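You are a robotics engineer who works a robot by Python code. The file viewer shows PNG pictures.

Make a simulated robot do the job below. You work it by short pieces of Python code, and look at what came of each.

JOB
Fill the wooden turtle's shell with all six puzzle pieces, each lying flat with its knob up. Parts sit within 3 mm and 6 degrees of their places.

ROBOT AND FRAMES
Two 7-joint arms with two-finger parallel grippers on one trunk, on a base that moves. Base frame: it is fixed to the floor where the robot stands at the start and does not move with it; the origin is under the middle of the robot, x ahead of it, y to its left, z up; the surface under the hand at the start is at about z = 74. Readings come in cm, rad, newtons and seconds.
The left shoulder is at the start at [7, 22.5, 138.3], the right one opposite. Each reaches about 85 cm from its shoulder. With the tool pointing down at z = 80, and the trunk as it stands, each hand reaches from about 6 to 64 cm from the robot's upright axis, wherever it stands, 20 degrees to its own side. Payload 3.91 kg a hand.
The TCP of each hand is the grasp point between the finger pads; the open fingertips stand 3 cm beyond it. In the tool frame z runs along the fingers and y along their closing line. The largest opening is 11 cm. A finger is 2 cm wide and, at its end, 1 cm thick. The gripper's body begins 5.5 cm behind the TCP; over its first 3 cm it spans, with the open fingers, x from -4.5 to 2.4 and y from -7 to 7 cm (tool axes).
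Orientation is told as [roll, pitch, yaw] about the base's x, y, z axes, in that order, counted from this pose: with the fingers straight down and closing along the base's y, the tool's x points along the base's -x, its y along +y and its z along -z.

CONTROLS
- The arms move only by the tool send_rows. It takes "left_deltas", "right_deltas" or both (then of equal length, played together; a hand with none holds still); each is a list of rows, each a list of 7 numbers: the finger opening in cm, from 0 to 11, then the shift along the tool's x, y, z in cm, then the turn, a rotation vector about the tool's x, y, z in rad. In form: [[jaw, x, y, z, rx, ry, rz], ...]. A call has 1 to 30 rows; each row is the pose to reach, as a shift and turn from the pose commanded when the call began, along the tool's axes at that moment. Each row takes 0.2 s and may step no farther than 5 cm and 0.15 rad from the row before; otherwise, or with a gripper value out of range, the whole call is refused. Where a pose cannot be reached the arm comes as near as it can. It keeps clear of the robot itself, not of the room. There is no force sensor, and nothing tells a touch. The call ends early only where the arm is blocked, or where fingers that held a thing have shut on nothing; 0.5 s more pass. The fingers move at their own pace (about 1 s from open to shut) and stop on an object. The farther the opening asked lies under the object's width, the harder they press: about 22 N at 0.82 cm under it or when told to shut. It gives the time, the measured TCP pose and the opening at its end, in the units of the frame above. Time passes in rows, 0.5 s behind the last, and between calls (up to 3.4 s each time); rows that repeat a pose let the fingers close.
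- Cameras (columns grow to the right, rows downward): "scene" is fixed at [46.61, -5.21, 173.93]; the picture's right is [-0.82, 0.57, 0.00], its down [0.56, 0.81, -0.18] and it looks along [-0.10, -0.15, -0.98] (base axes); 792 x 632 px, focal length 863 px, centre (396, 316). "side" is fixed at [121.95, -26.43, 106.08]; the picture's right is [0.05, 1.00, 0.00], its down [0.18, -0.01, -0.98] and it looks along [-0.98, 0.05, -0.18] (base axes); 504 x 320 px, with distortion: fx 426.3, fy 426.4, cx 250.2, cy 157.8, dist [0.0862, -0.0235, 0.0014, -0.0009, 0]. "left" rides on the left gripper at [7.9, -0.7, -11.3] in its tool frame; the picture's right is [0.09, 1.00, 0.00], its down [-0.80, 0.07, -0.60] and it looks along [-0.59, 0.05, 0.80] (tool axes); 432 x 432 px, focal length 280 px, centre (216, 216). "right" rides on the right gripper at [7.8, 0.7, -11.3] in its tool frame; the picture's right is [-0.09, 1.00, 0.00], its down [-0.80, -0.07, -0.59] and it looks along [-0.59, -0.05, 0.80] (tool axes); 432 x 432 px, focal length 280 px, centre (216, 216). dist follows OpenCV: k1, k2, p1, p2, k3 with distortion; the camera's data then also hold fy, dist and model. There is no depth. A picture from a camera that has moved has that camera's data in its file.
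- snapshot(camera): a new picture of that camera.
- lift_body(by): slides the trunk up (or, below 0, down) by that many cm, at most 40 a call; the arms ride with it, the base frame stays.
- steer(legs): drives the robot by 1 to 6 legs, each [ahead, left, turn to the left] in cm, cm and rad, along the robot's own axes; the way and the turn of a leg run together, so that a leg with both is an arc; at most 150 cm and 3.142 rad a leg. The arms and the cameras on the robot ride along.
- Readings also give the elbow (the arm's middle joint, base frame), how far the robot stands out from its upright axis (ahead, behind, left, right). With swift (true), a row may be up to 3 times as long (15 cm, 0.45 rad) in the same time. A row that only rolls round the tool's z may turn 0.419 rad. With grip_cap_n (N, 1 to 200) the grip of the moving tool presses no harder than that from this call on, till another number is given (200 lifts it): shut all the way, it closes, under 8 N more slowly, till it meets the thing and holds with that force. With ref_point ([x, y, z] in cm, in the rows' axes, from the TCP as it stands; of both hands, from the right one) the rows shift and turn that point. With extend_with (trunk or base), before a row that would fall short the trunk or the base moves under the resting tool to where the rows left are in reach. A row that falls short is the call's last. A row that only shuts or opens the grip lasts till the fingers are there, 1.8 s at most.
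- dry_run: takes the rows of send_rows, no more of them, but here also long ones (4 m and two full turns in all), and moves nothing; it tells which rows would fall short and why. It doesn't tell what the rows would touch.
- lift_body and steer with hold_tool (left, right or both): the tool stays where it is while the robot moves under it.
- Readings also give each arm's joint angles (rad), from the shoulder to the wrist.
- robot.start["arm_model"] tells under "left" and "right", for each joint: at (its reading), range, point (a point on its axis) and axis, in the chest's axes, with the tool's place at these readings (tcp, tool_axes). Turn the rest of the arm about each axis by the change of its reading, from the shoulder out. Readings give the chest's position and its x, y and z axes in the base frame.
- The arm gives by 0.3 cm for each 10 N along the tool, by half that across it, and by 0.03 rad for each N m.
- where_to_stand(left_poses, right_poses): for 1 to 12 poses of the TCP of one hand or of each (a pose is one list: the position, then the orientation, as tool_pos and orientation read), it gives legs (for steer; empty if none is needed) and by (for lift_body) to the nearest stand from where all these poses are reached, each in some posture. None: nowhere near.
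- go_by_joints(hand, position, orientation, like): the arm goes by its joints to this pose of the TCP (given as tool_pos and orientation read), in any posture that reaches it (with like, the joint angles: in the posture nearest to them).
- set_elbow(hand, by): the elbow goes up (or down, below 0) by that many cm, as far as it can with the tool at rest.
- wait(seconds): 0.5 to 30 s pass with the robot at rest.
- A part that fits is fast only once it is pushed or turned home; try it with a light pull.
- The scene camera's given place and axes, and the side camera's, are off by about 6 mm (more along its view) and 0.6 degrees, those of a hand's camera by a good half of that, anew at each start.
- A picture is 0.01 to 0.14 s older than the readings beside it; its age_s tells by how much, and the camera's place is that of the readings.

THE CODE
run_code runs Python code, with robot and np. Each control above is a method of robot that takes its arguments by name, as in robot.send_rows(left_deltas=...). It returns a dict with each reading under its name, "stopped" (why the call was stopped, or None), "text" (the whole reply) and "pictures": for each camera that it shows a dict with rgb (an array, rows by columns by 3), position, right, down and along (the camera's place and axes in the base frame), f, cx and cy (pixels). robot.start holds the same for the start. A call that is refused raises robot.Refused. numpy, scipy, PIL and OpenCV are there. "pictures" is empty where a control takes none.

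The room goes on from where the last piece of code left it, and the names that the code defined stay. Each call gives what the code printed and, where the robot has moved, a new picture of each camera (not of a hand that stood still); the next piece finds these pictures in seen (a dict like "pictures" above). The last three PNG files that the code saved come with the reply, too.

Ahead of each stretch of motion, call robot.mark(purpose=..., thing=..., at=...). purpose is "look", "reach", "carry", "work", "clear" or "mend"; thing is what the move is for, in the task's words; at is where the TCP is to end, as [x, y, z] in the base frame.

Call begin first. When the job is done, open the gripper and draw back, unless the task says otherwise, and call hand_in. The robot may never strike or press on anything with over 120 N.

Request:
begin()

```text
The code runs in /workdir/runs/start0.
time_s: 0.0
left_tool_pos: [44.36, -1.98, 100.49]
left_orientation: [0.002, 0.002, 0.0]
left_finger_gap: 10.99
left_joint angles: [0.227, -0.122, -0.597, 1.646, 0.087, -1.901, 0.524]
left_elbow: [15.24, 17.66, 109.87]
right_tool_pos: [34.61, -50.8, 105.74]
right_orientation: [0.0, 0.001, -0.001]
right_finger_gap: 11.03
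right_joint angles: [-0.061, 1.89, -0.429, 1.852, -1.014, 0.175, 1.843]
right_elbow: [9.6, -51.41, 146.87]
trunk travel left (down, up): [-87.8, 6.2]
robot x, y, heading: [-0.35, -0.13, -0.003]
stands out: [49.4, 26.5, 28.3, 58.1]
chest position: [0.37, -0.25, 138.35]
chest axes: [[1.0, 0.0, -0.0029], [0.0, 1.0, 0.0025], [0.0029, -0.0025, 1.0]]
at 0 s; pictures: scene, right, left, side
```

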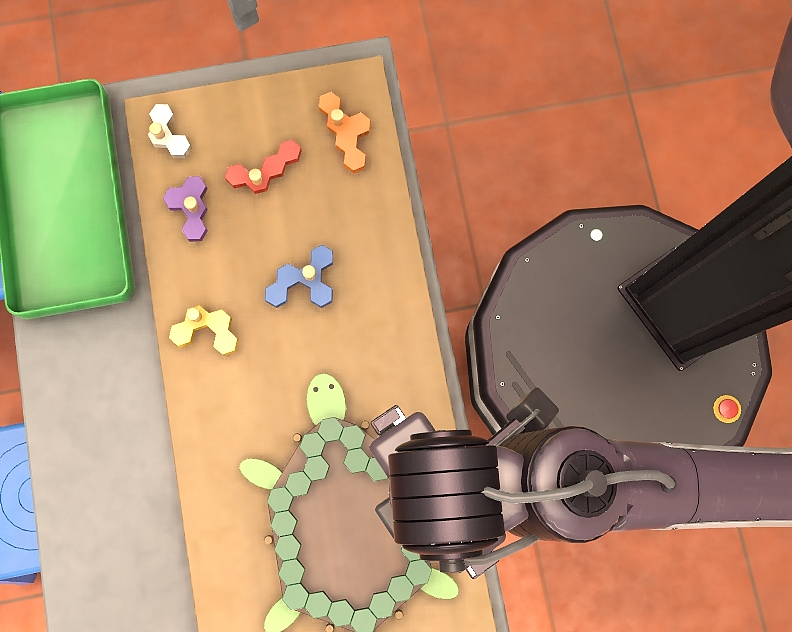

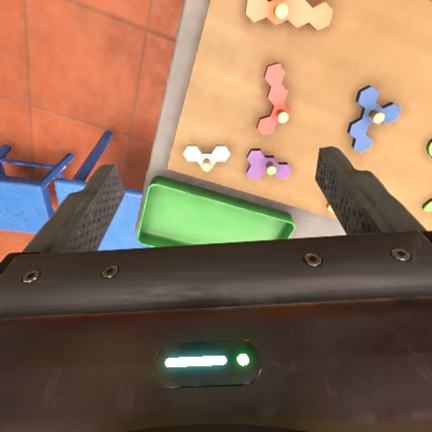

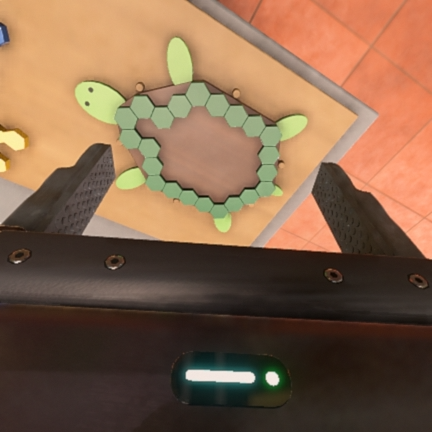

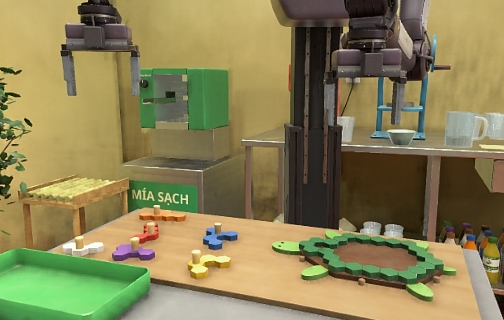

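```python
from PIL import Image
import cv2, os, json
print(os.getcwd())
S=robot.start
print(S.keys())
for k,v in S.items():
    if k not in('pictures','text'): print(k,v)
for k,p in S['pictures'].items():
    print(k,{a:(b if a!='rgb' else b.shape) for a,b in p.items()})
    Image.fromarray(p['rgb']).save(f's0_{k}.png')
def crop(p,box,sc,name):
    im=Image.fromarray(p['rgb'] if isinstance(p,dict) else p).crop(box)
    im=im.resize((int(im.width*sc),int(im.height*sc)),Image.BICUBIC); im.save(name)
crop(S['pictures']['scene'],(130,70,400,370),4,'a.png')
crop(S['pictures']['scene'],(220,360,480,632),4,'b.png')
crop(S['pictures']['left'],(60,20,320,250),4,'c.png')
```

```text
/workdir/runs/start0
dict_keys(['stopped', 'text', 'time_s', 'left_tool_pos', 'left_orientation', 'left_finger_gap', 'left_joint angles', 'left_elbow', 'right_tool_pos', 'right_orientation', 'right_finger_gap', 'right_joint angles', 'right_elbow', 'trunk travel left (down, up)', 'robot x, y, heading', 'stands out', 'chest position', 'chest axes', 'pictures', 'arm_model'])
stopped None
time_s 0.0
left_tool_pos [44.36, -1.98, 100.49]
left_orientation [0.002, 0.002, 0.0]
left_finger_gap 10.99
left_joint angles [0.227, -0.122, -0.597, 1.646, 0.087, -1.901, 0.524]
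left_elbow [15.24, 17.66, 109.87]
right_tool_pos [34.61, -50.8, 105.74]
right_orientation [0.0, 0.001, -0.001]
right_finger_gap 11.03
right_joint angles [-0.061, 1.89, -0.429, 1.852, -1.014, 0.175, 1.843]
right_elbow [9.6, -51.41, 146.87]
trunk travel left (down, up) [-87.8, 6.2]
robot x, y, heading [-0.35, -0.13, -0.003]
stands out [49.4, 26.5, 28.3, 58.1]
chest position [0.37, -0.25, 138.35]
chest axes [[1.0, 0.0, -0.0029], [0.0, 1.0, 0.0025], [0.0029, -0.0025, 1.0]]
arm_model {'left': {'at': [0.22759, -0.12252, -0.59603, 1.64637, 0.08709, -1.90154, 0.52412], 'range': [[-1.15192, 2.96706], [-0.40143, 2.56563], [-2.56563, 2.56563], [0.03491, 2.51327], [-1.46608, 1.46608], [-2.00713, 2.00713], [-3.00197, 3.00197]], 'point': [[6.6, 15.84, 0.0], [6.6, 22.84, -0.02], [8.64, 21.72, -8.71], [14.98, 17.99, -28.48], [37.52, 2.11, -20.98], [43.65, -1.43, -18.5], [43.67, -1.45, -24.0]], 'axis': [[0.0, -1.0, 0.0025], [0.9735, 0.0006, 0.2285], [-0.2268, 0.1246, 0.9659], [-0.5696, -0.8214, -0.0278], [-0.2858, 0.1662, 0.9438], [-0.5004, -0.8658, 0.001], [-0.0049, 0.004, 1.0]], 'slides': [False, False, False, False, False, False, False], 'tcp': [43.74, -1.51, -37.5], 'tool_axes': [[-1.0, 0.0, -0.0049], [0.0, 1.0, -0.004], [0.0049, -0.004, -1.0]]}, 'right': {'at': [-0.06126, 1.88932, -0.42918, 1.85145, -1.01439, 0.17506, 1.8422], 'range': [[-1.15192, 2.96706], [-0.40143, 2.56563], [-2.56563, 2.56563], [0.03491, 2.51327], [-1.46608, 1.46608], [-2.00713, 2.00713], [-3.00197, 3.00197]], 'point': [[6.6, -15.16, 0.08], [6.6, -22.16, 0.09], [6.76, -30.7, 2.93], [8.91, -50.89, 8.65], [33.52, -48.9, -5.73], [33.9, -50.18, -13.11], [33.93, -50.2, -18.61]], 'axis': [[0.0, -1.0, 0.0025], [-0.9983, 0.0002, 0.0583], [0.0182, -0.9489, 0.315], [0.4657, 0.2868, 0.8371], [0.2626, -0.9482, 0.1788], [0.9636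, 0.2674, 0.0031], [0.0042, -0.0037, -1.0]], 'slides': [False, False, False, False, False, False, False], 'tcp': [33.98, -50.25, -32.1], 'tool_axes': [[-1.0, 0.0007, -0.0042], [0.0007, 1.0, -0.0037], [0.0042, -0.0037, -1.0]]}}
scene {'position': array([ 46.61,  -5.21, 173.93]), 'right': array([-0.8233,  0.5676,  0.    ]), 'down': array([ 0.5581,  0.8096, -0.1818]), 'along': array([-0.1032, -0.1497, -0.9833]), 'f': 863.3, 'cx': 396.0, 'cy': 316.0, 'age_s': 0.031, 'rgb': (632, 792, 3)}
right {'position': array([ 26.77, -50.13, 117.22]), 'right': array([0.0883, 0.9961, 0.0012]), 'down': array([ 0.8027, -0.0719,  0.592 ]), 'along': array([ 0.5899, -0.0514, -0.8059]), 'f': 279.6, 'cx': 216.0, 'cy': 216.0, 'age_s': 0.04, 'rgb': (432, 432, 3)}
left {'position': array([ 36.5 ,  -2.72, 111.83]), 'right': array([-0.0893,  0.996 ,  0.0016]), 'down': array([0.8018, 0.0709, 0.5933]), 'along': array([ 0.5908,  0.0543, -0.8049]), 'f': 279.6, 'cx': 216.0, 'cy': 216.0, 'age_s': 0.027, 'rgb': (432, 432, 3)}
side {'position': array([121.95, -26.43, 106.08]), 'right': array([0.0478, 0.9989, 0.    ]), 'down': array([ 0.1808, -0.0087, -0.9835]), 'along': array([-0.9824,  0.0471, -0.181 ]), 'f': 426.3, 'cx': 250.2, 'cy': 157.8, 'fy': 426.4, 'dist': array([ 0.0862, -0.0235,  0.0014, -0.0009,  0.    ]), 'model': 'radial', 'age_s': 0.031, 'rgb': (320, 504, 3)}
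at 0 s; pictures: a.png, b.png, c.png
```

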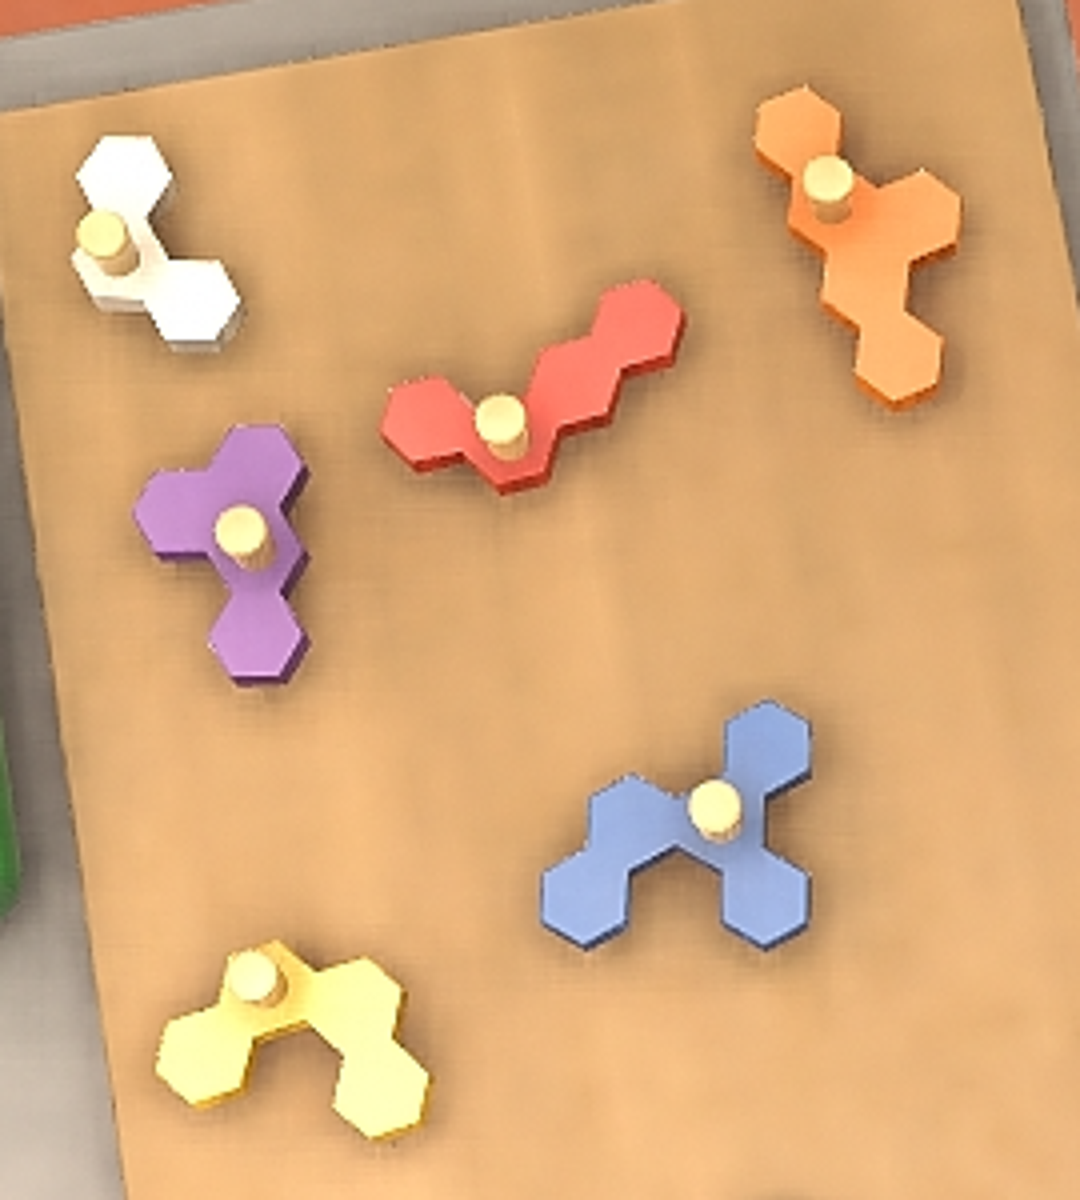

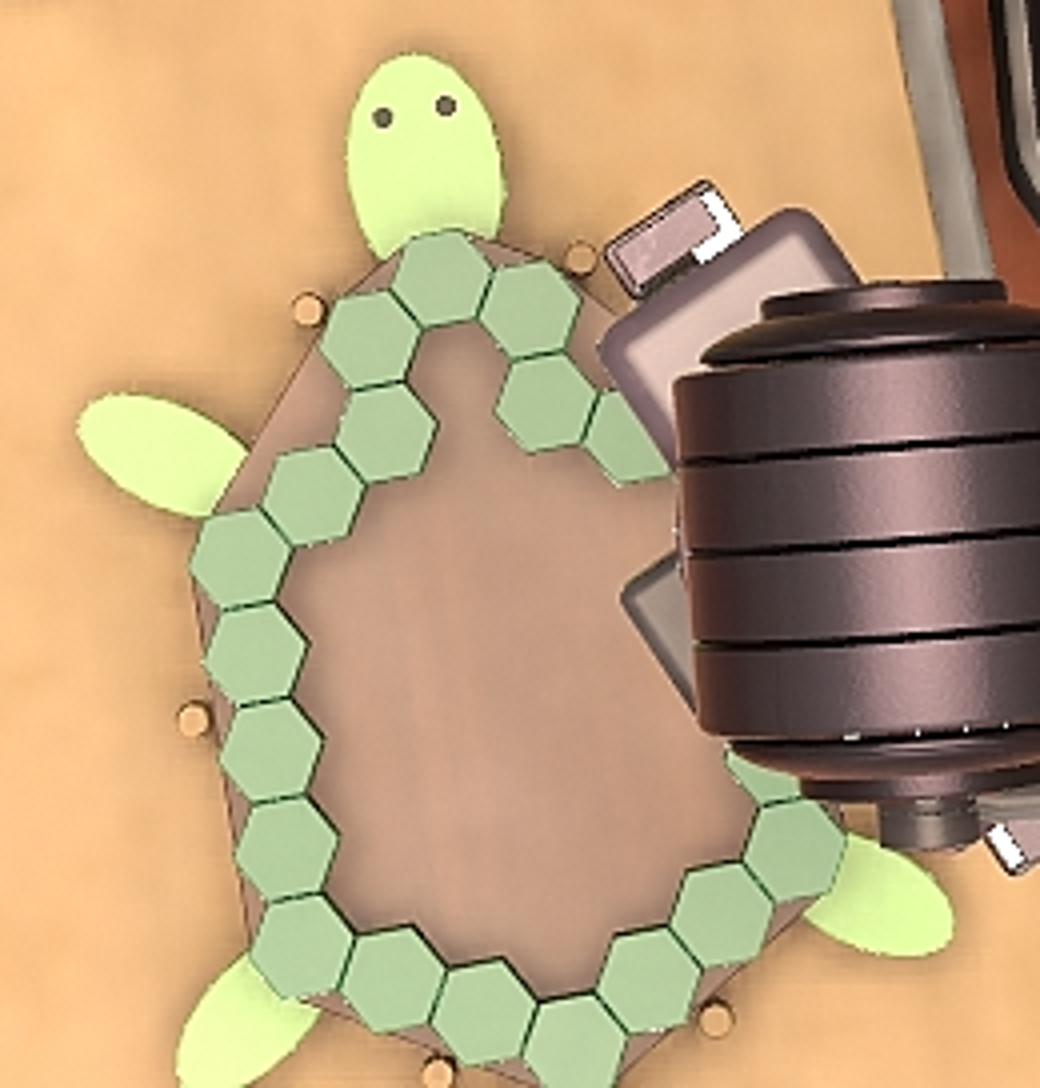

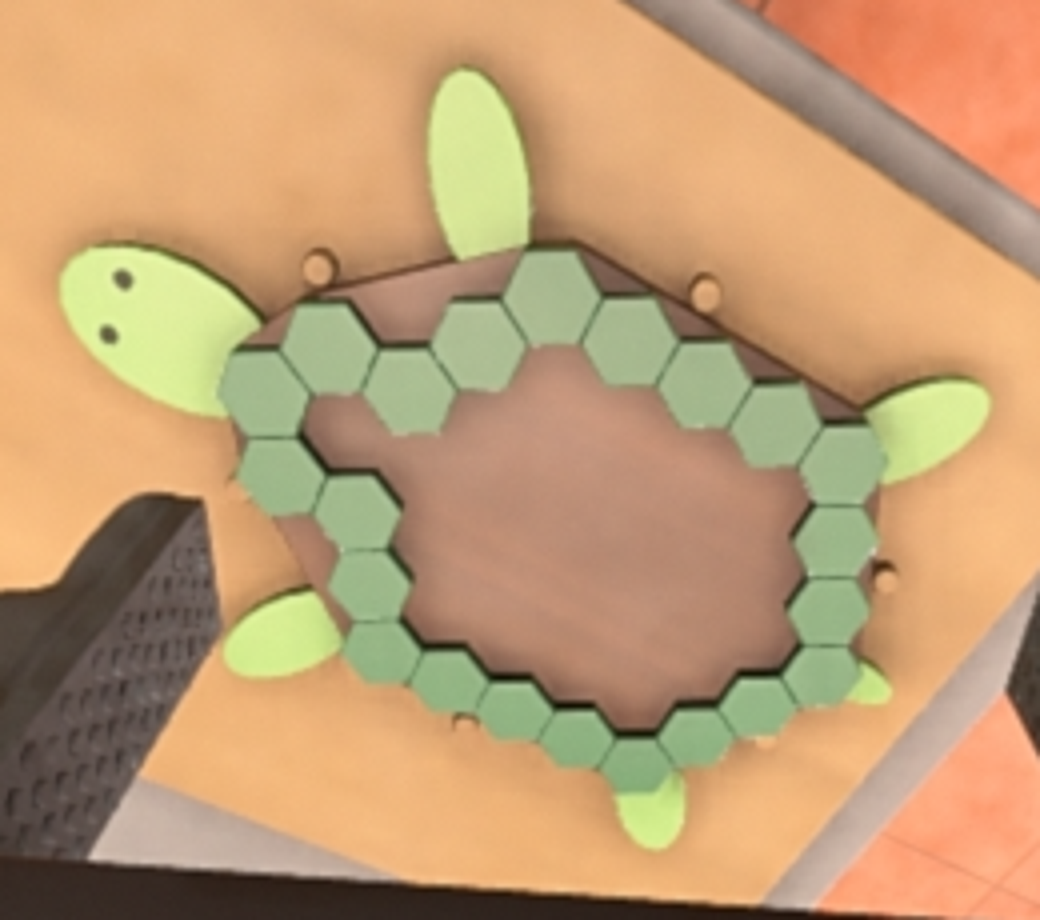

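```python
crop(S['pictures']['side'],(50,190,250,290),6,'a.png')
crop(S['pictures']['side'],(260,210,470,310),6,'b.png')
crop(S['pictures']['right'],(170,0,420,200),5,'c.png')
```

```text
at 0 s; pictures: a.png, b.png, c.png
```

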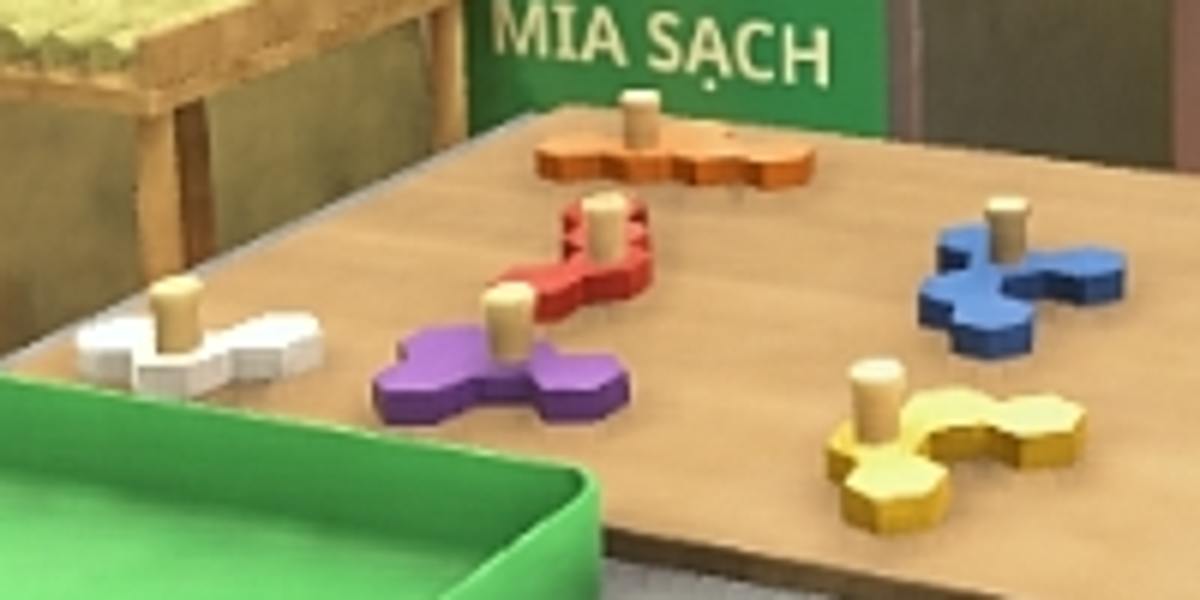

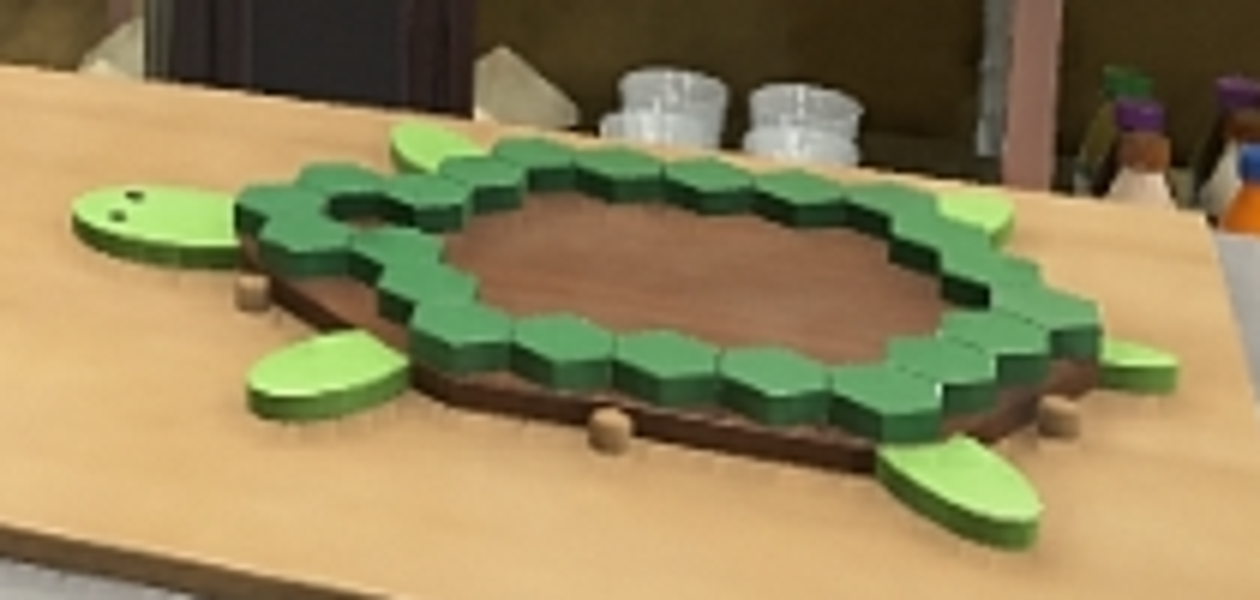

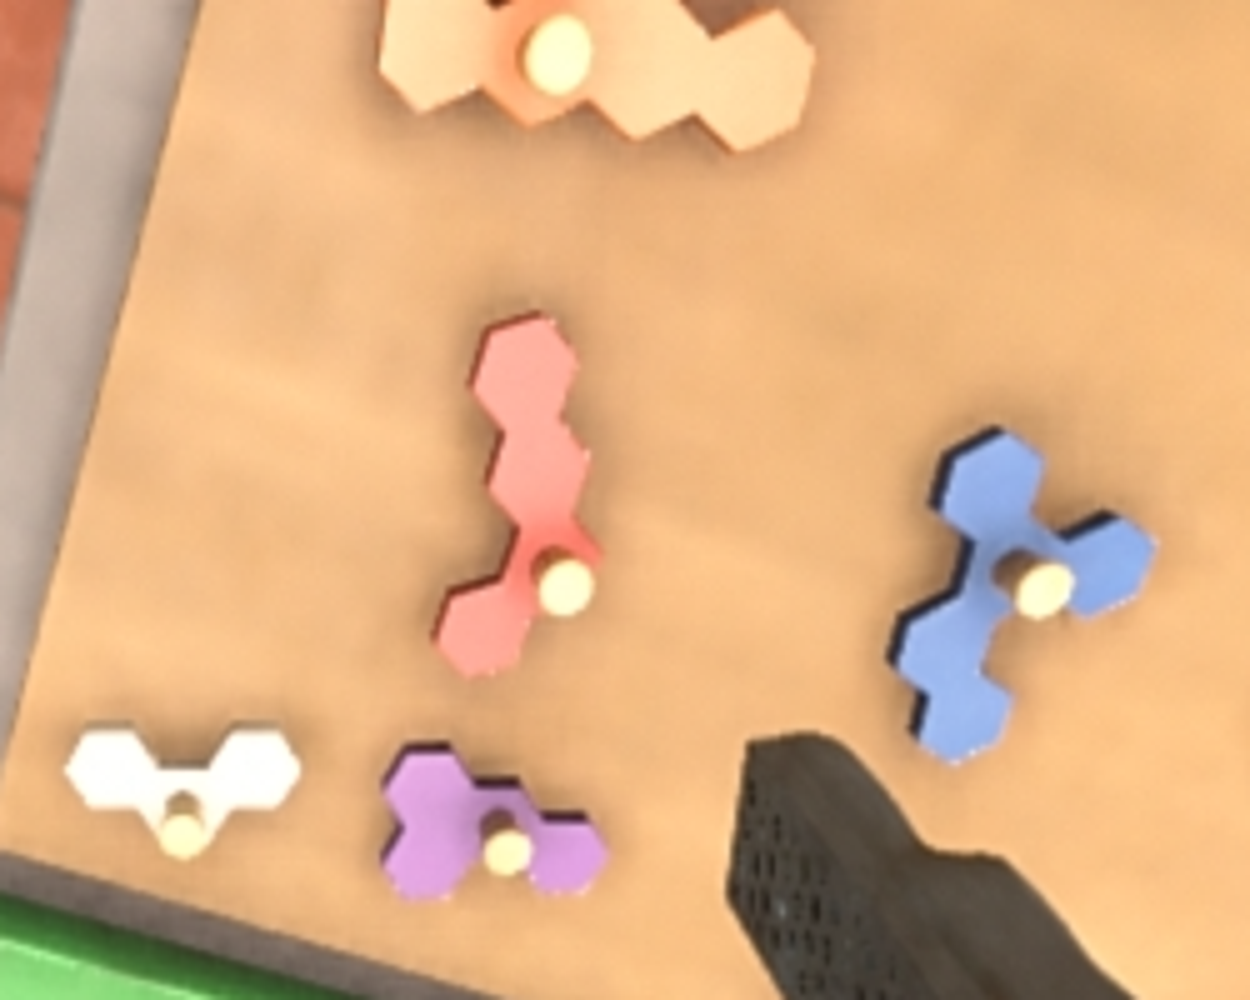

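```python
from scipy.spatial.transform import Rotation as Rot
from scipy.optimize import least_squares
np.set_printoptions(precision=3,suppress=True,linewidth=160)
P0=S['pictures']
def camR(p):
    R=np.array([p['right'],p['down'],p['along']],float).T
    U,_,Vt=np.linalg.svd(R); return U@Vt
def ray(p,uv):
    uv=np.atleast_2d(np.array(uv,float))
    if 'dist' in p:
        K=np.array([[p['f'],0,p['cx']],[0,p['fy'],p['cy']],[0,0,1]])
        n=cv2.undistortPoints(uv.reshape(-1,1,2),K,np.array(p['dist'])).reshape(-1,2)
    else: n=(uv-[p['cx'],p['cy']])/p['f']
    d=np.c_[n,np.ones(len(n))]@camR(p).T
    return d/np.linalg.norm(d,axis=1)[:,None]
def onz(p,uv,z):
    d=ray(p,uv); t=(z-p['position'][2])/d[:,2]
    return p['position']+d*t[:,None]
def tri(obs):
    A=np.zeros((3,3));b=np.zeros(3)
    for p,uv in obs:
        d=ray(p,uv)[0];M=np.eye(3)-np.outer(d,d);A+=M;b+=M@p['position']
    X=np.linalg.solve(A,b)
    return X,[round(float(np.linalg.norm(np.cross(ray(p,uv)[0],X-p['position']))),2) for p,uv in obs]
def un(pt,o,s): return np.array(pt,float)/s+np.array(o)
ks={'white':(102,234),'purple':(240,529),'red':(500,417),'orange':(828,179),'blue':(714,805),'yellow':(253,975)}
kside={'white':(176,284),'purple':(508,291),'red':(604,199),'orange':(641,95),'blue':(1008,203),'yellow':(877,368)}
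kr={'white':(183,836),'purple':(508,852),'red':(566,588),'orange':(558,54),'blue':(1044,590)}
for k in ks:
    o=[(P0['scene'],un(ks[k],(130,70),4)),(P0['side'],un(kside[k],(50,190),6))]
    print(k,tri(o))
    if k in kr: print('   scene+right',tri([o[0],(P0['right'],un(kr[k],(170,0),5))]),' side+right',tri([o[1],(P0['right'],un(kr[k],(170,0),5))]))
rimL=[(262,392),(328,345),(410,390),(480,343),(552,297),(630,340),(705,384),(777,424),(843,463),(835,540),(828,610),(820,675),(760,707),(697,736),(638,763),(577,738),(513,710),(448,681),(382,652),(370,585),(358,510),(280,475)]
rimS={0:(442,279),1:(530,310),2:(546,403),8:(794,850),9:(722,914),10:(650,980),11:(576,1043),12:(486,1012),13:(394,979),14:(302,946),15:(287,848),16:(272,751),17:(256,655),18:(241,559),19:(314,496),20:(386,434),21:(370,341)}
for i in rimS: print(i,tri([(P0['scene'],un(rimS[i],(220,360),4)),(P0['left'],un(rimL[i],(60,20),4))]))
```

```text
white (array([ 47.049, -53.753,  78.3  ]), [0.41, 0.41])
   scene+right (array([ 46.664, -53.78 ,  77.903]), [0.72, 0.72])  side+right (array([ 46.211, -53.458,  77.802]), [0.2, 0.2])
purple (array([ 48.543, -43.806,  78.342]), [0.41, 0.41])
   scene+right (array([ 48.021, -43.727,  78.234]), [0.76, 0.76])  side+right (array([ 47.599, -43.424,  77.867]), [0.21, 0.21])
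red (array([ 40.547, -42.432,  78.351]), [0.37, 0.37])
   scene+right (array([ 39.967, -42.346,  78.485]), [0.73, 0.73])  side+right (array([ 39.543, -42.066,  77.922]), [0.21, 0.21])
orange (array([ 28.615, -43.196,  78.264]), [0.34, 0.34])
   scene+right (array([ 28.078, -43.095,  78.897]), [0.68, 0.68])  side+right (array([ 27.496, -42.871,  77.861]), [0.2, 0.2])
blue (array([ 41.86 , -29.265,  78.364]), [0.38, 0.38])
   scene+right (array([ 41.191, -29.275,  78.533]), [0.73, 0.73])  side+right (array([ 40.735, -28.804,  77.936]), [0.14, 0.14])
yellow (array([ 55.235, -32.491,  78.408]), [0.41, 0.41])
0 (array([ 49.833, -14.039,  72.199]), [0.16, 0.16])
1 (array([ 48.257, -11.863,  71.324]), [0.13, 0.13])
2 (array([49.467, -9.202, 71.359]), [0.05, 0.05])
8 (array([50.336,  5.689, 73.247]), [0.7, 0.7])
9 (array([52.988,  5.891, 73.744]), [0.67, 0.67])
10 (array([55.639,  6.149, 74.036]), [0.63, 0.63])
11 (array([58.241,  6.316, 74.389]), [0.62, 0.62])
12 (array([59.884,  4.241, 74.338]), [0.61, 0.61])
13 (array([61.588,  2.03 , 74.086]), [0.54, 0.54])
14 (array([63.292, -0.171, 73.812]), [0.5, 0.5])
15 (array([62.23 , -2.693, 73.809]), [0.41, 0.41])
16 (array([61.179, -5.242, 73.655]), [0.3, 0.3])
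17 (array([60.142, -7.789, 73.481]), [0.21, 0.21])
18 (array([ 59.04 , -10.308,  73.479]), [0.16, 0.16])
19 (array([ 56.387, -10.673,  73.091]), [0.11, 0.11])
20 (array([ 53.751, -11.068,  72.334]), [0.04, 0.04])
21 (array([ 52.586, -13.638,  72.621]), [0.08, 0.08])
at 0 s; pictures: none, as the robot has not moved
```

```python
Xl=onz(P0['left'],un(rimL,(60,20),4),75.8)[:,:2]
d=np.roll(Xl,-1,0)-Xl
ang=np.degrees(np.arctan2(d[:,1],d[:,0]));print(np.linalg.norm(d,axis=1),ang, ang%60)
th0=np.median(ang%60)
DIRS=[(1,0),(0,1),(-1,1),(-1,0),(0,-1),(1,-1)]
rim=[(0,0)]
for a in ang:
    k=int(round((a-th0)/60))%6
    rim.append((rim[-1][0]+DIRS[k][0],rim[-1][1]+DIRS[k][1]))
print(rim); rim=rim[:-1]
def ax2xy(c): 
    c=np.array(c,float); return np.stack([c[...,0]+c[...,1]/2,c[...,1]*np.sqrt(3)/2],-1)
from matplotlib.path import Path
```

```text
[2.732 2.756 2.739 2.648 2.678 2.732 2.703 2.628 2.723 2.691 2.706 2.563 2.698 2.615 2.66  2.733 2.688 2.626 2.709 2.791 2.711 2.724] [ 126.89    65.125  126.738  125.538   67.229   65.733   67.017   65.593    5.975    6.183    4.997  -51.475  -55.397  -55.544 -111.509 -113.054 -113.538
 -113.153 -173.255 -174.251 -111.751 -173.295] [6.89  5.125 6.738 5.538 7.229 5.733 7.017 5.593 5.975 6.183 4.997 8.525 4.603 4.456 8.491 6.946 6.462 6.847 6.745 5.749 8.249 6.705]
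[(0, 0), (-1, 1), (-1, 2), (-2, 3), (-3, 4), (-3, 5), (-3, 6), (-3, 7), (-3, 8), (-2, 8), (-1, 8), (0, 8), (1, 7), (2, 6), (3, 5), (3, 4), (3, 3), (3, 2), (3, 1), (2, 1), (1, 1), (1, 0), (0, 0)]
Traceback (most recent call last):
  File "code4", line 14, in <module>
    from matplotlib.path import Path
ModuleNotFoundError: No module named 'matplotlib'
at 0 s; pictures: none, as the robot has not moved
```

```python
inner=set([(0,1)]);st=[(0,1)]
while st:
    c=st.pop()
    for dd in DIRS:
        n=(c[0]+dd[0],c[1]+dd[1])
        if n not in inner and n not in rim: inner.add(n);st.append(n)
print(len(inner))
# cells (knob cell first) in crop a
cellsS={'white':[(120,260),(124,176),(195,300)],
'purple':[(258,550),(259,464),(182,511),(258,638)],
'red':[(510,440),(428,417),(576,380),(641,321)],
'orange':[(830,202),(798,130),(917,213),(866,281),(900,356)],
'blue':[(722,824),(767,746),(765,893),(632,820),(585,893)],
'yellow':[(272,984),(203,1052),(359,1000),(382,1085)]}
PITCH=2.7
def R2(a): return np.array([[np.cos(a),-np.sin(a)],[np.sin(a),np.cos(a)]])
shape={};pose0={}
for k,v in cellsS.items():
    X=onz(P0['scene'],un(v,(130,70),4),76)[:,:2]
    d=X[1]-X[0];th=np.arctan2(d[1],d[0])
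    L=(X-X[0])@R2(th)/PITCH
    r=L[:,1]/(np.sqrt(3)/2);q=L[:,0]-r/2
    shape[k]=[(int(round(a)),int(round(b))) for a,b in zip(q,r)]
    f=lambda x:((ax2xy(shape[k])*x[3])@R2(x[2]).T+x[:2]-X).ravel()
    s=least_squares(f,[*X[0],th,PITCH]);pose0[k]=s.x[:3]
    print(k,shape[k],s.x,np.degrees(s.x[2]),abs(s.fun).max())
def rot(c,k):
    for _ in range(k%6): c=(-c[1],c[0]+c[1])
    return c
pl={k:[] for k in shape}
for k in shape:
    for r in range(6):
        for o in inner:
            cs=frozenset((rot(c,r)[0]+o[0],rot(c,r)[1]+o[1]) for c in shape[k])
            if cs<=inner: pl[k].append((r,o,cs))
sols=[]
def solve(rem,left,cur):
    if not left: sols.append(dict(cur));return
    c=min(rem)
    for k in left:
        for r,o,cs in pl[k]:
            if c in cs and cs<=rem: solve(rem-cs,[x for x in left if x!=k],cur+[(k,(r,o))])
solve(frozenset(inner),list(shape),[])
print(len(sols))
for s in sols:
    print({k:(v,round((th0+60*v[0]-np.degrees(pose0[k][2])+180)%360-180)) for k,v in s.items()})
```

```text
25
white [(0, 0), (1, 0), (0, -1)] [ 47.096 -54.395  -2.164   2.648] -124.00384015797616 0.01661483404908637
purple [(0, 0), (1, 0), (0, 1), (-1, 0)] [ 48.523 -44.327  -2.137   2.658] -122.4220689356565 0.034224299800904134
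red [(0, 0), (1, 0), (0, -1), (0, -2)] [ 40.509 -42.978  -0.873   2.634] -50.003428505158375 0.04523653878385403
orange [(0, 0), (1, 0), (0, -1), (-1, 0), (-2, 0)] [ 28.556 -43.749  -1.761   2.625] -100.8842553335869 0.07415087800184494
blue [(0, 0), (1, 0), (0, -1), (-1, 1), (-2, 1)] [ 41.794 -29.767  -2.705   2.572] -154.98616171798412 0.1054627223992739
yellow [(0, 0), (1, 0), (-1, 1), (-1, 2)] [ 55.195 -33.152   0.244   2.629] 14.003969511377656 0.08423394138585394
1
{'purple': ((4, (-2, 5)), 9), 'red': ((5, (0, 7)), -3), 'orange': ((4, (0, 2)), -13), 'yellow': ((4, (-1, 6)), -127), 'blue': ((4, (1, 4)), 42), 'white': ((3, (2, 2)), -49)}
at 0 s; pictures: none, as the robot has not moved
```

```python
from scipy.ndimage import map_coordinates, gaussian_filter, gaussian_filter1d
RT0=np.diag([-1.,1,-1])
def toolR(o): return Rot.from_euler('xyz',o).as_matrix()@RT0
def outline(cells):
    # boundary loop (ccw), unit pitch: returns vertices and inward offset dirs
    E={}
    for c in cells:
        for k,dd in enumerate(DIRS):
            if (c[0]+dd[0],c[1]+dd[1]) in cells: continue
            cc=ax2xy(c);a=np.pi/3*k
            v0=cc+np.array([np.cos(a-np.pi/6),np.sin(a-np.pi/6)])/np.sqrt(3)
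            v1=cc+np.array([np.cos(a+np.pi/6),np.sin(a+np.pi/6)])/np.sqrt(3)
            E[tuple(np.round(v0,3)+0)]=(v0,v1,np.array([np.cos(a),np.sin(a)]))
    k0=next(iter(E));k=k0;L=[]
    while True:
        L.append(E[k]);k=tuple(np.round(E[k][1],3)+0)
        if k==k0:break
    V=np.array([e[0] for e in L]);N=np.array([e[2] for e in L]);Np=np.roll(N,1,0)
    M=(N+Np)/(1+(N*Np).sum(1))[:,None]
    return V,M,N
OUT={k:outline(shape[k]) for k in shape}
HEX=outline([(0,0)])
def proj(cam,X):
    C,R,p=cam
    Y=(np.asarray(X)-C)@R; n=Y[...,:2]/Y[...,2:]
    if 'dist' in p:
        k1,k2,p1,p2,k3=p['dist'];x,y=n[...,0],n[...,1];r2=x*x+y*y;g=1+k1*r2+k2*r2**2
        n=np.stack([x*g+2*p1*x*y+p2*(r2+2*x*x),y*g+p1*(r2+2*y*y)+2*p2*x*y],-1)
    return n*p['f']+[p['cx'],p['cy']]
def rectify(cam,z,c,half,ppc=60,order=3):
    n=int(2*half*ppc);g=(np.arange(n)+.5)/ppc-half
    yy,xx=np.meshgrid(-g,-g)  # up=+x, left=+y
    X=np.stack([xx+c[0],yy+c[1],np.full_like(xx,z)],-1)
    uv=(proj(cam,X)-.5).astype(np.float32)
    return cv2.remap(cam[2]['rgb'],uv[...,0],uv[...,1],cv2.INTER_CUBIC)
def rawcam(p): return (np.array(p['position'],float),camR(p),p)
snaps=[robot.snapshot(camera='scene') for _ in range(2)]
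print(snaps[0].keys(), snaps[0].get('time_s'),snaps[1].get('time_s'))
a=snaps[0]['pictures']['scene']['rgb'].astype(float);b=snaps[1]['pictures']['scene']['rgb'].astype(float)
print(np.std(a-b),np.std(a-P0['scene']['rgb']))
crop(P0['scene'],(255,235,345,315),12,'a.png')
crop(P0['right'],(235,0,345,145),8,'b.png')
crop(P0['left'],(105,70,235,170),9,'c.png')
```

```text
dict_keys(['stopped', 'text', 'taken', 'pictures']) None None
1.1324627690623774 1.1324990783954132
at 0 s; pictures: a.png, b.png, c.png
```

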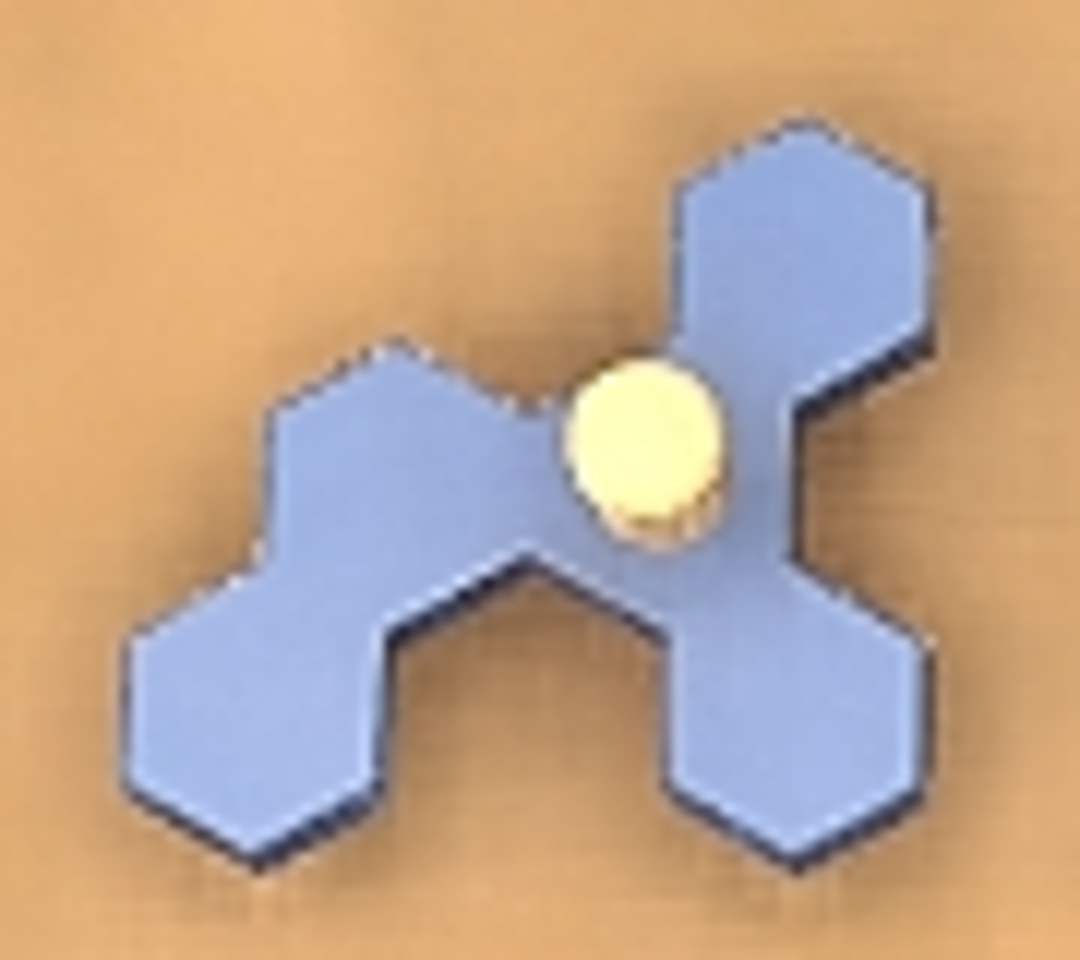

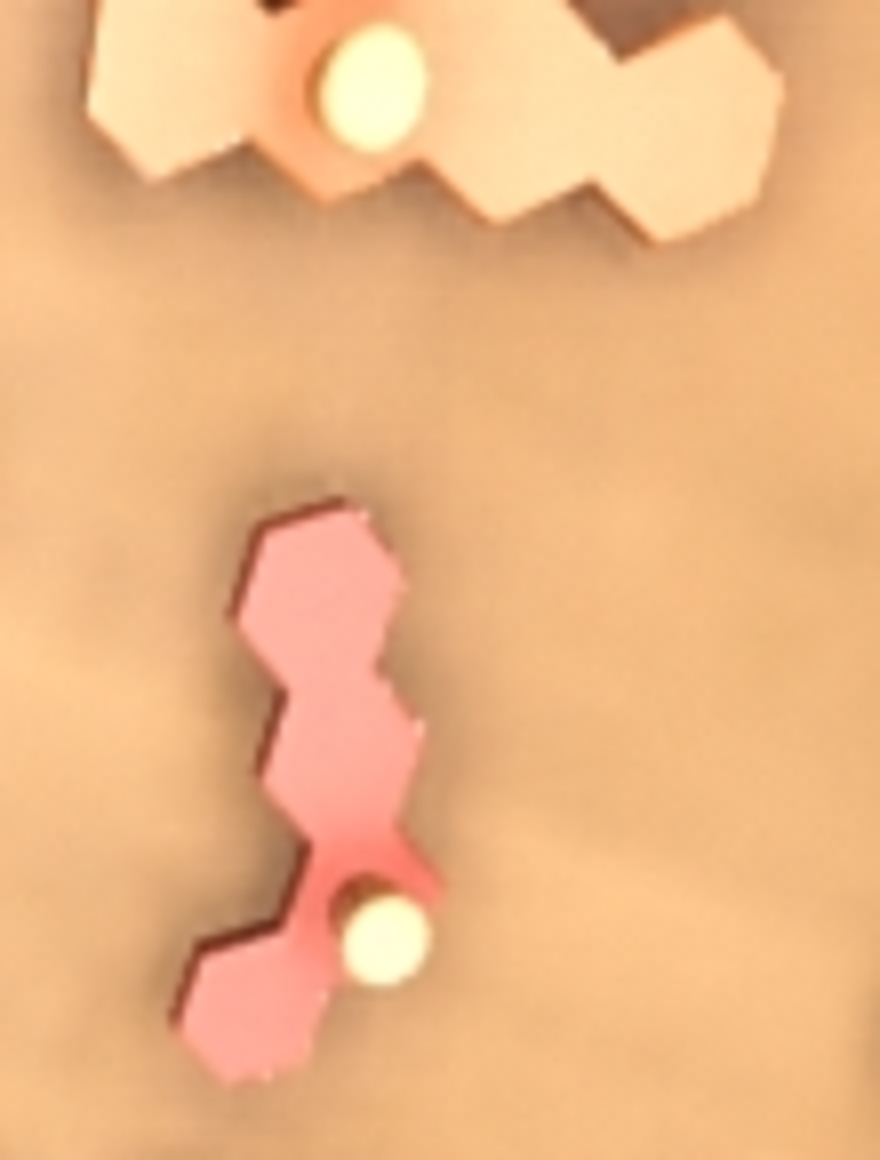

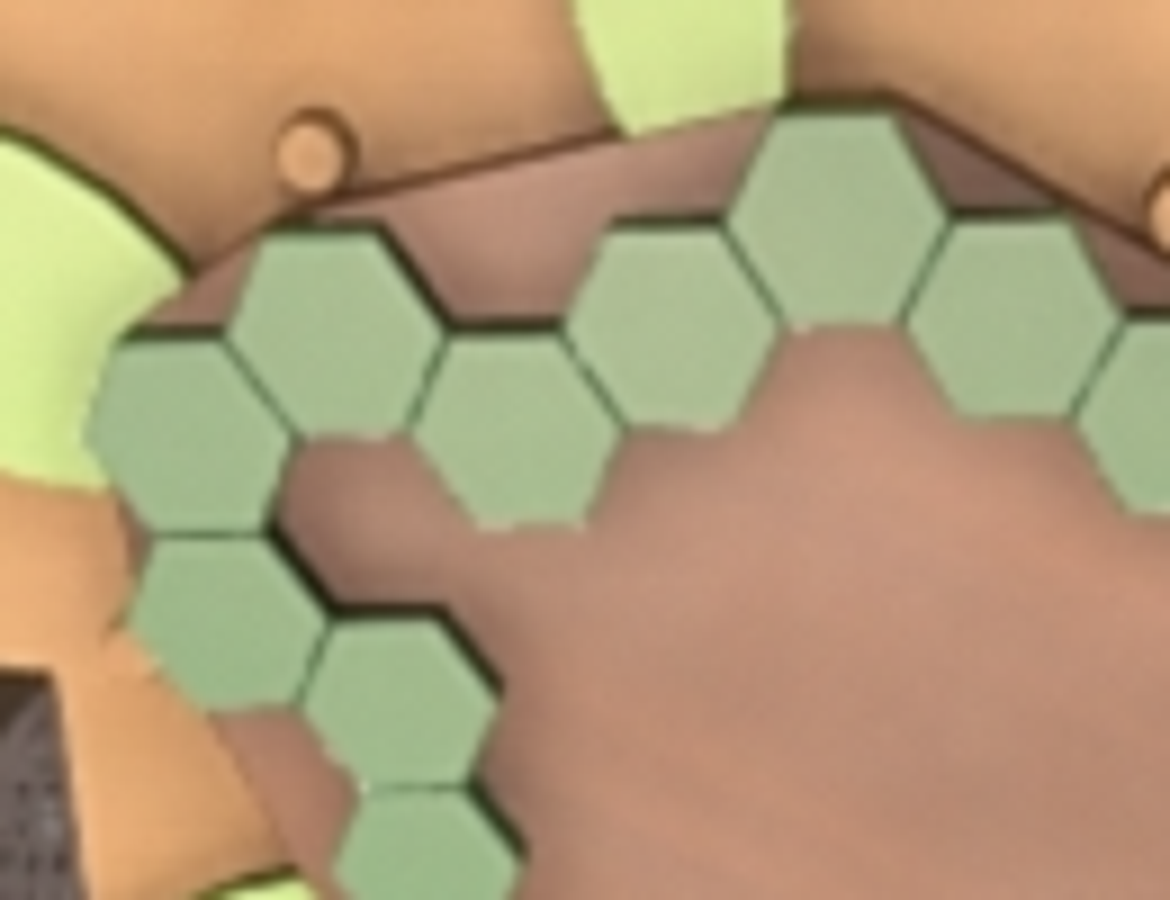

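```python
NAMES=list(shape)
SOL=sols[0]
PAR={'scene':np.zeros(6),'side':np.zeros(6),'left':np.zeros(6),'right':np.zeros(6),
 'pitch':np.array([2.65]),'ins':np.array([0.06]),'rins':np.array([0.02]),'zp':np.array([75.8]),'zr':np.array([76.2]),'hk':np.array([2.0]),'rk':np.array([0.7]),
 'T':np.array([*Xl[0],np.radians(th0)])}
for k in NAMES: PAR[k]=pose0[k].copy()
PRI={'scene':(np.zeros(6),np.array([.5,.5,.9,.008,.008,.008])),'side':(np.zeros(6),np.array([.5,.5,.9,.008,.008,.008])),
 'left':(np.zeros(6),np.array([.25,.25,.35,.005,.005,.005])),'right':(np.zeros(6),np.array([.25,.25,.35,.005,.005,.005]))}
def getcam(v,par):
    p=v['pic'];R=v['R0'];C=v['C0'];o=par[v['cam']]
    C=C+R@o[:3];R=R@Rot.from_rotvec(o[3:]).as_matrix()
    if v.get('nz') in par:
        n=par[v['nz']];Rn=Rot.from_rotvec(n[3:]).as_matrix()
        C=v['tp']+Rn@(C-v['tp'])+n[:3];R=Rn@R
    return C,R,p
def Rz(a): return Rot.from_euler('z',a).as_matrix()
def objpose(key,par):
    x=par[key]
    if len(x)==3: return np.array([x[0],x[1],par['zr'][0] if key[0]=='T' else par['zq'][0] if key.endswith('_in') else par['zp'][0]]),Rz(x[2])
    return x[:3],Rot.from_rotvec([x[3],x[4],0]).as_matrix()@Rz(x[5])
def mkview(cam,pic,objs,r=None,nz=None):
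    v={'cam':cam,'pic':pic,'R0':camR(pic),'C0':np.array(pic['position'],float),'objs':objs,'pts':[],'edges':{},'img':pic['rgb'].astype(float)}
    if r is not None and cam in('left','right'):
        v['tp']=np.array(r[cam+'_tool_pos']);v['tR']=toolR(r[cam+'_orientation']);v['gap']=r[cam+'_finger_gap']
        if nz:
            v['nz']=nz;PAR[nz]=np.zeros(6);PRI[nz]=(np.zeros(6),np.array([.03,.03,.03,.0015,.0015,.0015]))
    return v
allo={**{k:k for k in NAMES},'rim':'T'}
V0={c:mkview(c,P0[c],dict(allo),S,'n0'+c) for c in P0}
for k in NAMES:
    V0['scene']['pts'].append((k,(0,0),1,un(ks[k],(130,70),4)))
    V0['side']['pts'].append((k,(0,0),1,un(kside[k],(50,190),6)))
    if k in kr: V0['right']['pts'].append((k,(0,0),1,un(kr[k],(170,0),5)))
    for c,uv in list(zip(shape[k],cellsS[k]))[1:]: V0['scene']['pts'].append((k,c,0,un(uv,(130,70),4)))
for k,i,uv in [('white',1,(112,768)),('white',2,(255,768)),('red',1,(483,633)),('red',3,(527,372)),('blue',1,(993,483)),('blue',2,(1105,567)),('blue',4,(966,720)),('orange',4,(755,82))]:
    V0['right']['pts'].append((k,shape[k][i],0,un(uv,(170,0),5)))
for i,c in enumerate(rim):
    V0['left']['pts'].append(('T',c,0,un(rimL[i],(60,20),4)))
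    if i in rimS: V0['scene']['pts'].append(('T',c,0,un(rimS[i],(220,360),4)))
for i,uv in {18:(462,322),17:(563,337),16:(667,351),15:(775,367),14:(886,385),4:(535,152),5:(620,162),6:(708,173),7:(797,184),11:(1050,311),1:(343,176)}.items():
    V0['side']['pts'].append(('T',rim[i],0,un(uv,(260,210),6)))
def edgeX(name,key,E,par):
    t,R=objpose(key,par)
    ins=par['rins'][0] if name=='rim' else par['ins'][0]
    xy=E['u']*par['pitch'][0]-E['n']*(ins*(E['kind']==0)-par['rk'][0]*(E['kind']==2))[:,None]
    return np.c_[xy,(E['kind']==2)*par['hk'][0]]@R.T+t
def vres(v,par,usepts=True):
    cam=getcam(v,par);out=[]
    if usepts and v['pts']:
        X=[]
        for key,c,h,uv in v['pts']:
            t,R=objpose(key,par);X.append(t+R@np.r_[ax2xy(c)*par['pitch'][0],h*par['hk'][0]])
        out.append(((proj(cam,np.array(X))-np.array([q[3] for q in v['pts']]))/0.6).ravel())
    for name,E in v['edges'].items():
        if len(E['u'])==0: continue
        uv=proj(cam,edgeX(name,v['objs'][name],E,par))
        b=par.get('b'+v['cam'],[0])[0]
        out.append((((uv-E['m'])*E['ni']).sum(1)+b*(E['kind']!=1))/E['sig'])
    return np.concatenate(out) if out else np.zeros(0)
def BA(views,free,usepts=True,verbose=True):
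    idx={};n=0
    for k in free: idx[k]=slice(n,n+len(PAR[k]));n+=len(PAR[k])
    def dep(v): return [k for k in free if k in('pitch','ins','rins','zp','zr','zq','hk','rk',v['cam'],'b'+v['cam'],v.get('nz')) or k in [v['objs'][nm] for nm in v['edges']] or (usepts and k in [q[0] for q in v['pts']])]
    for it in range(12):
        H=np.eye(n)*1e-4;g=np.zeros(n)
        for v in views:
            r=vres(v,PAR,usepts)
            if not len(r): continue
            w=1/(1+(r/1.5)**2);cols=[];J=[]
            for k in dep(v):
                for j in range(len(PAR[k])):
                    q=dict(PAR);q[k]=PAR[k].copy();q[k][j]+=1e-5
                    J.append((vres(v,q,usepts)-r)/1e-5);cols.append(idx[k].start+j)
            if not cols: continue
            J=np.array(J);H[np.ix_(cols,cols)]+=(J*w)@J.T;g[cols]+=(J*w)@r
        for k in free:
            if k in PRI:
                m,s=PRI[k];i=np.arange(n)[idx[k]];H[i,i]+=1/s**2;g[i]+=(PAR[k]-m)/s**2
        dx=-np.linalg.solve(H,g)
        for k in free: PAR[k]=PAR[k]+dx[idx[k]]
        if abs(dx).max()<5e-4: break
    sd=np.sqrt(np.diag(np.linalg.inv(H)))
    if verbose:
        for k in free:
            if k[0]!='n' or verbose>1: print(k,np.round(PAR[k],4).tolist(),'+-',np.round(sd[idx[k]],3).tolist())
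        print('med res',[(v['cam'],len(vres(v,PAR,usepts)),round(float(np.median(abs(vres(v,PAR,usepts)))),2)) for v in views if len(vres(v,PAR,usepts))])
    return {k:sd[idx[k]] for k in free}
BA(list(V0.values()),['scene','side','left','right','pitch','zp','zr','hk','T']+NAMES);
```

```text
scene [0.5449, -0.1972, -0.2346, -0.0016, 0.0095, -0.0047] +- [0.386, 0.377, 0.434, 0.004, 0.004, 0.003]
side [-0.1036, 0.0444, 0.689, 0.0023, 0.002, 0.003] +- [0.323, 0.321, 0.533, 0.003, 0.004, 0.004]
left [0.0285, 0.1586, 0.2868, -0.003, 0.0011, -0.0006] +- [0.214, 0.203, 0.237, 0.004, 0.004, 0.003]
right [-0.0659, -0.0026, -0.0463, -0.0, -0.002, -0.0017] +- [0.223, 0.208, 0.25, 0.004, 0.004, 0.003]
pitch [2.6028] +- [0.017]
zp [76.1784] +- [0.342]
zr [76.9502] +- [0.326]
hk [1.9399] +- [0.077]
T [48.5382, -12.6348, 0.1102] +- [0.23, 0.206, 0.003]
white [45.9488, -53.404, -2.1675] +- [0.249, 0.264, 0.018]
purple [47.3837, -43.4033, -2.1337] +- [0.241, 0.228, 0.017]
red [39.3574, -42.0741, -0.8668] +- [0.232, 0.222, 0.011]
orange [27.4096, -42.8803, -1.7595] +- [0.241, 0.228, 0.01]
blue [40.5887, -28.9035, -2.6988] +- [0.225, 0.199, 0.01]
yellow [54.0558, -32.1817, 0.2608] +- [0.247, 0.202, 0.016]
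med res [('scene', 84, 0.22), ('right', 26, 0.19), ('left', 44, 0.29), ('side', 34, 0.26)]
at 0 s; pictures: none, as the robot has not moved
```

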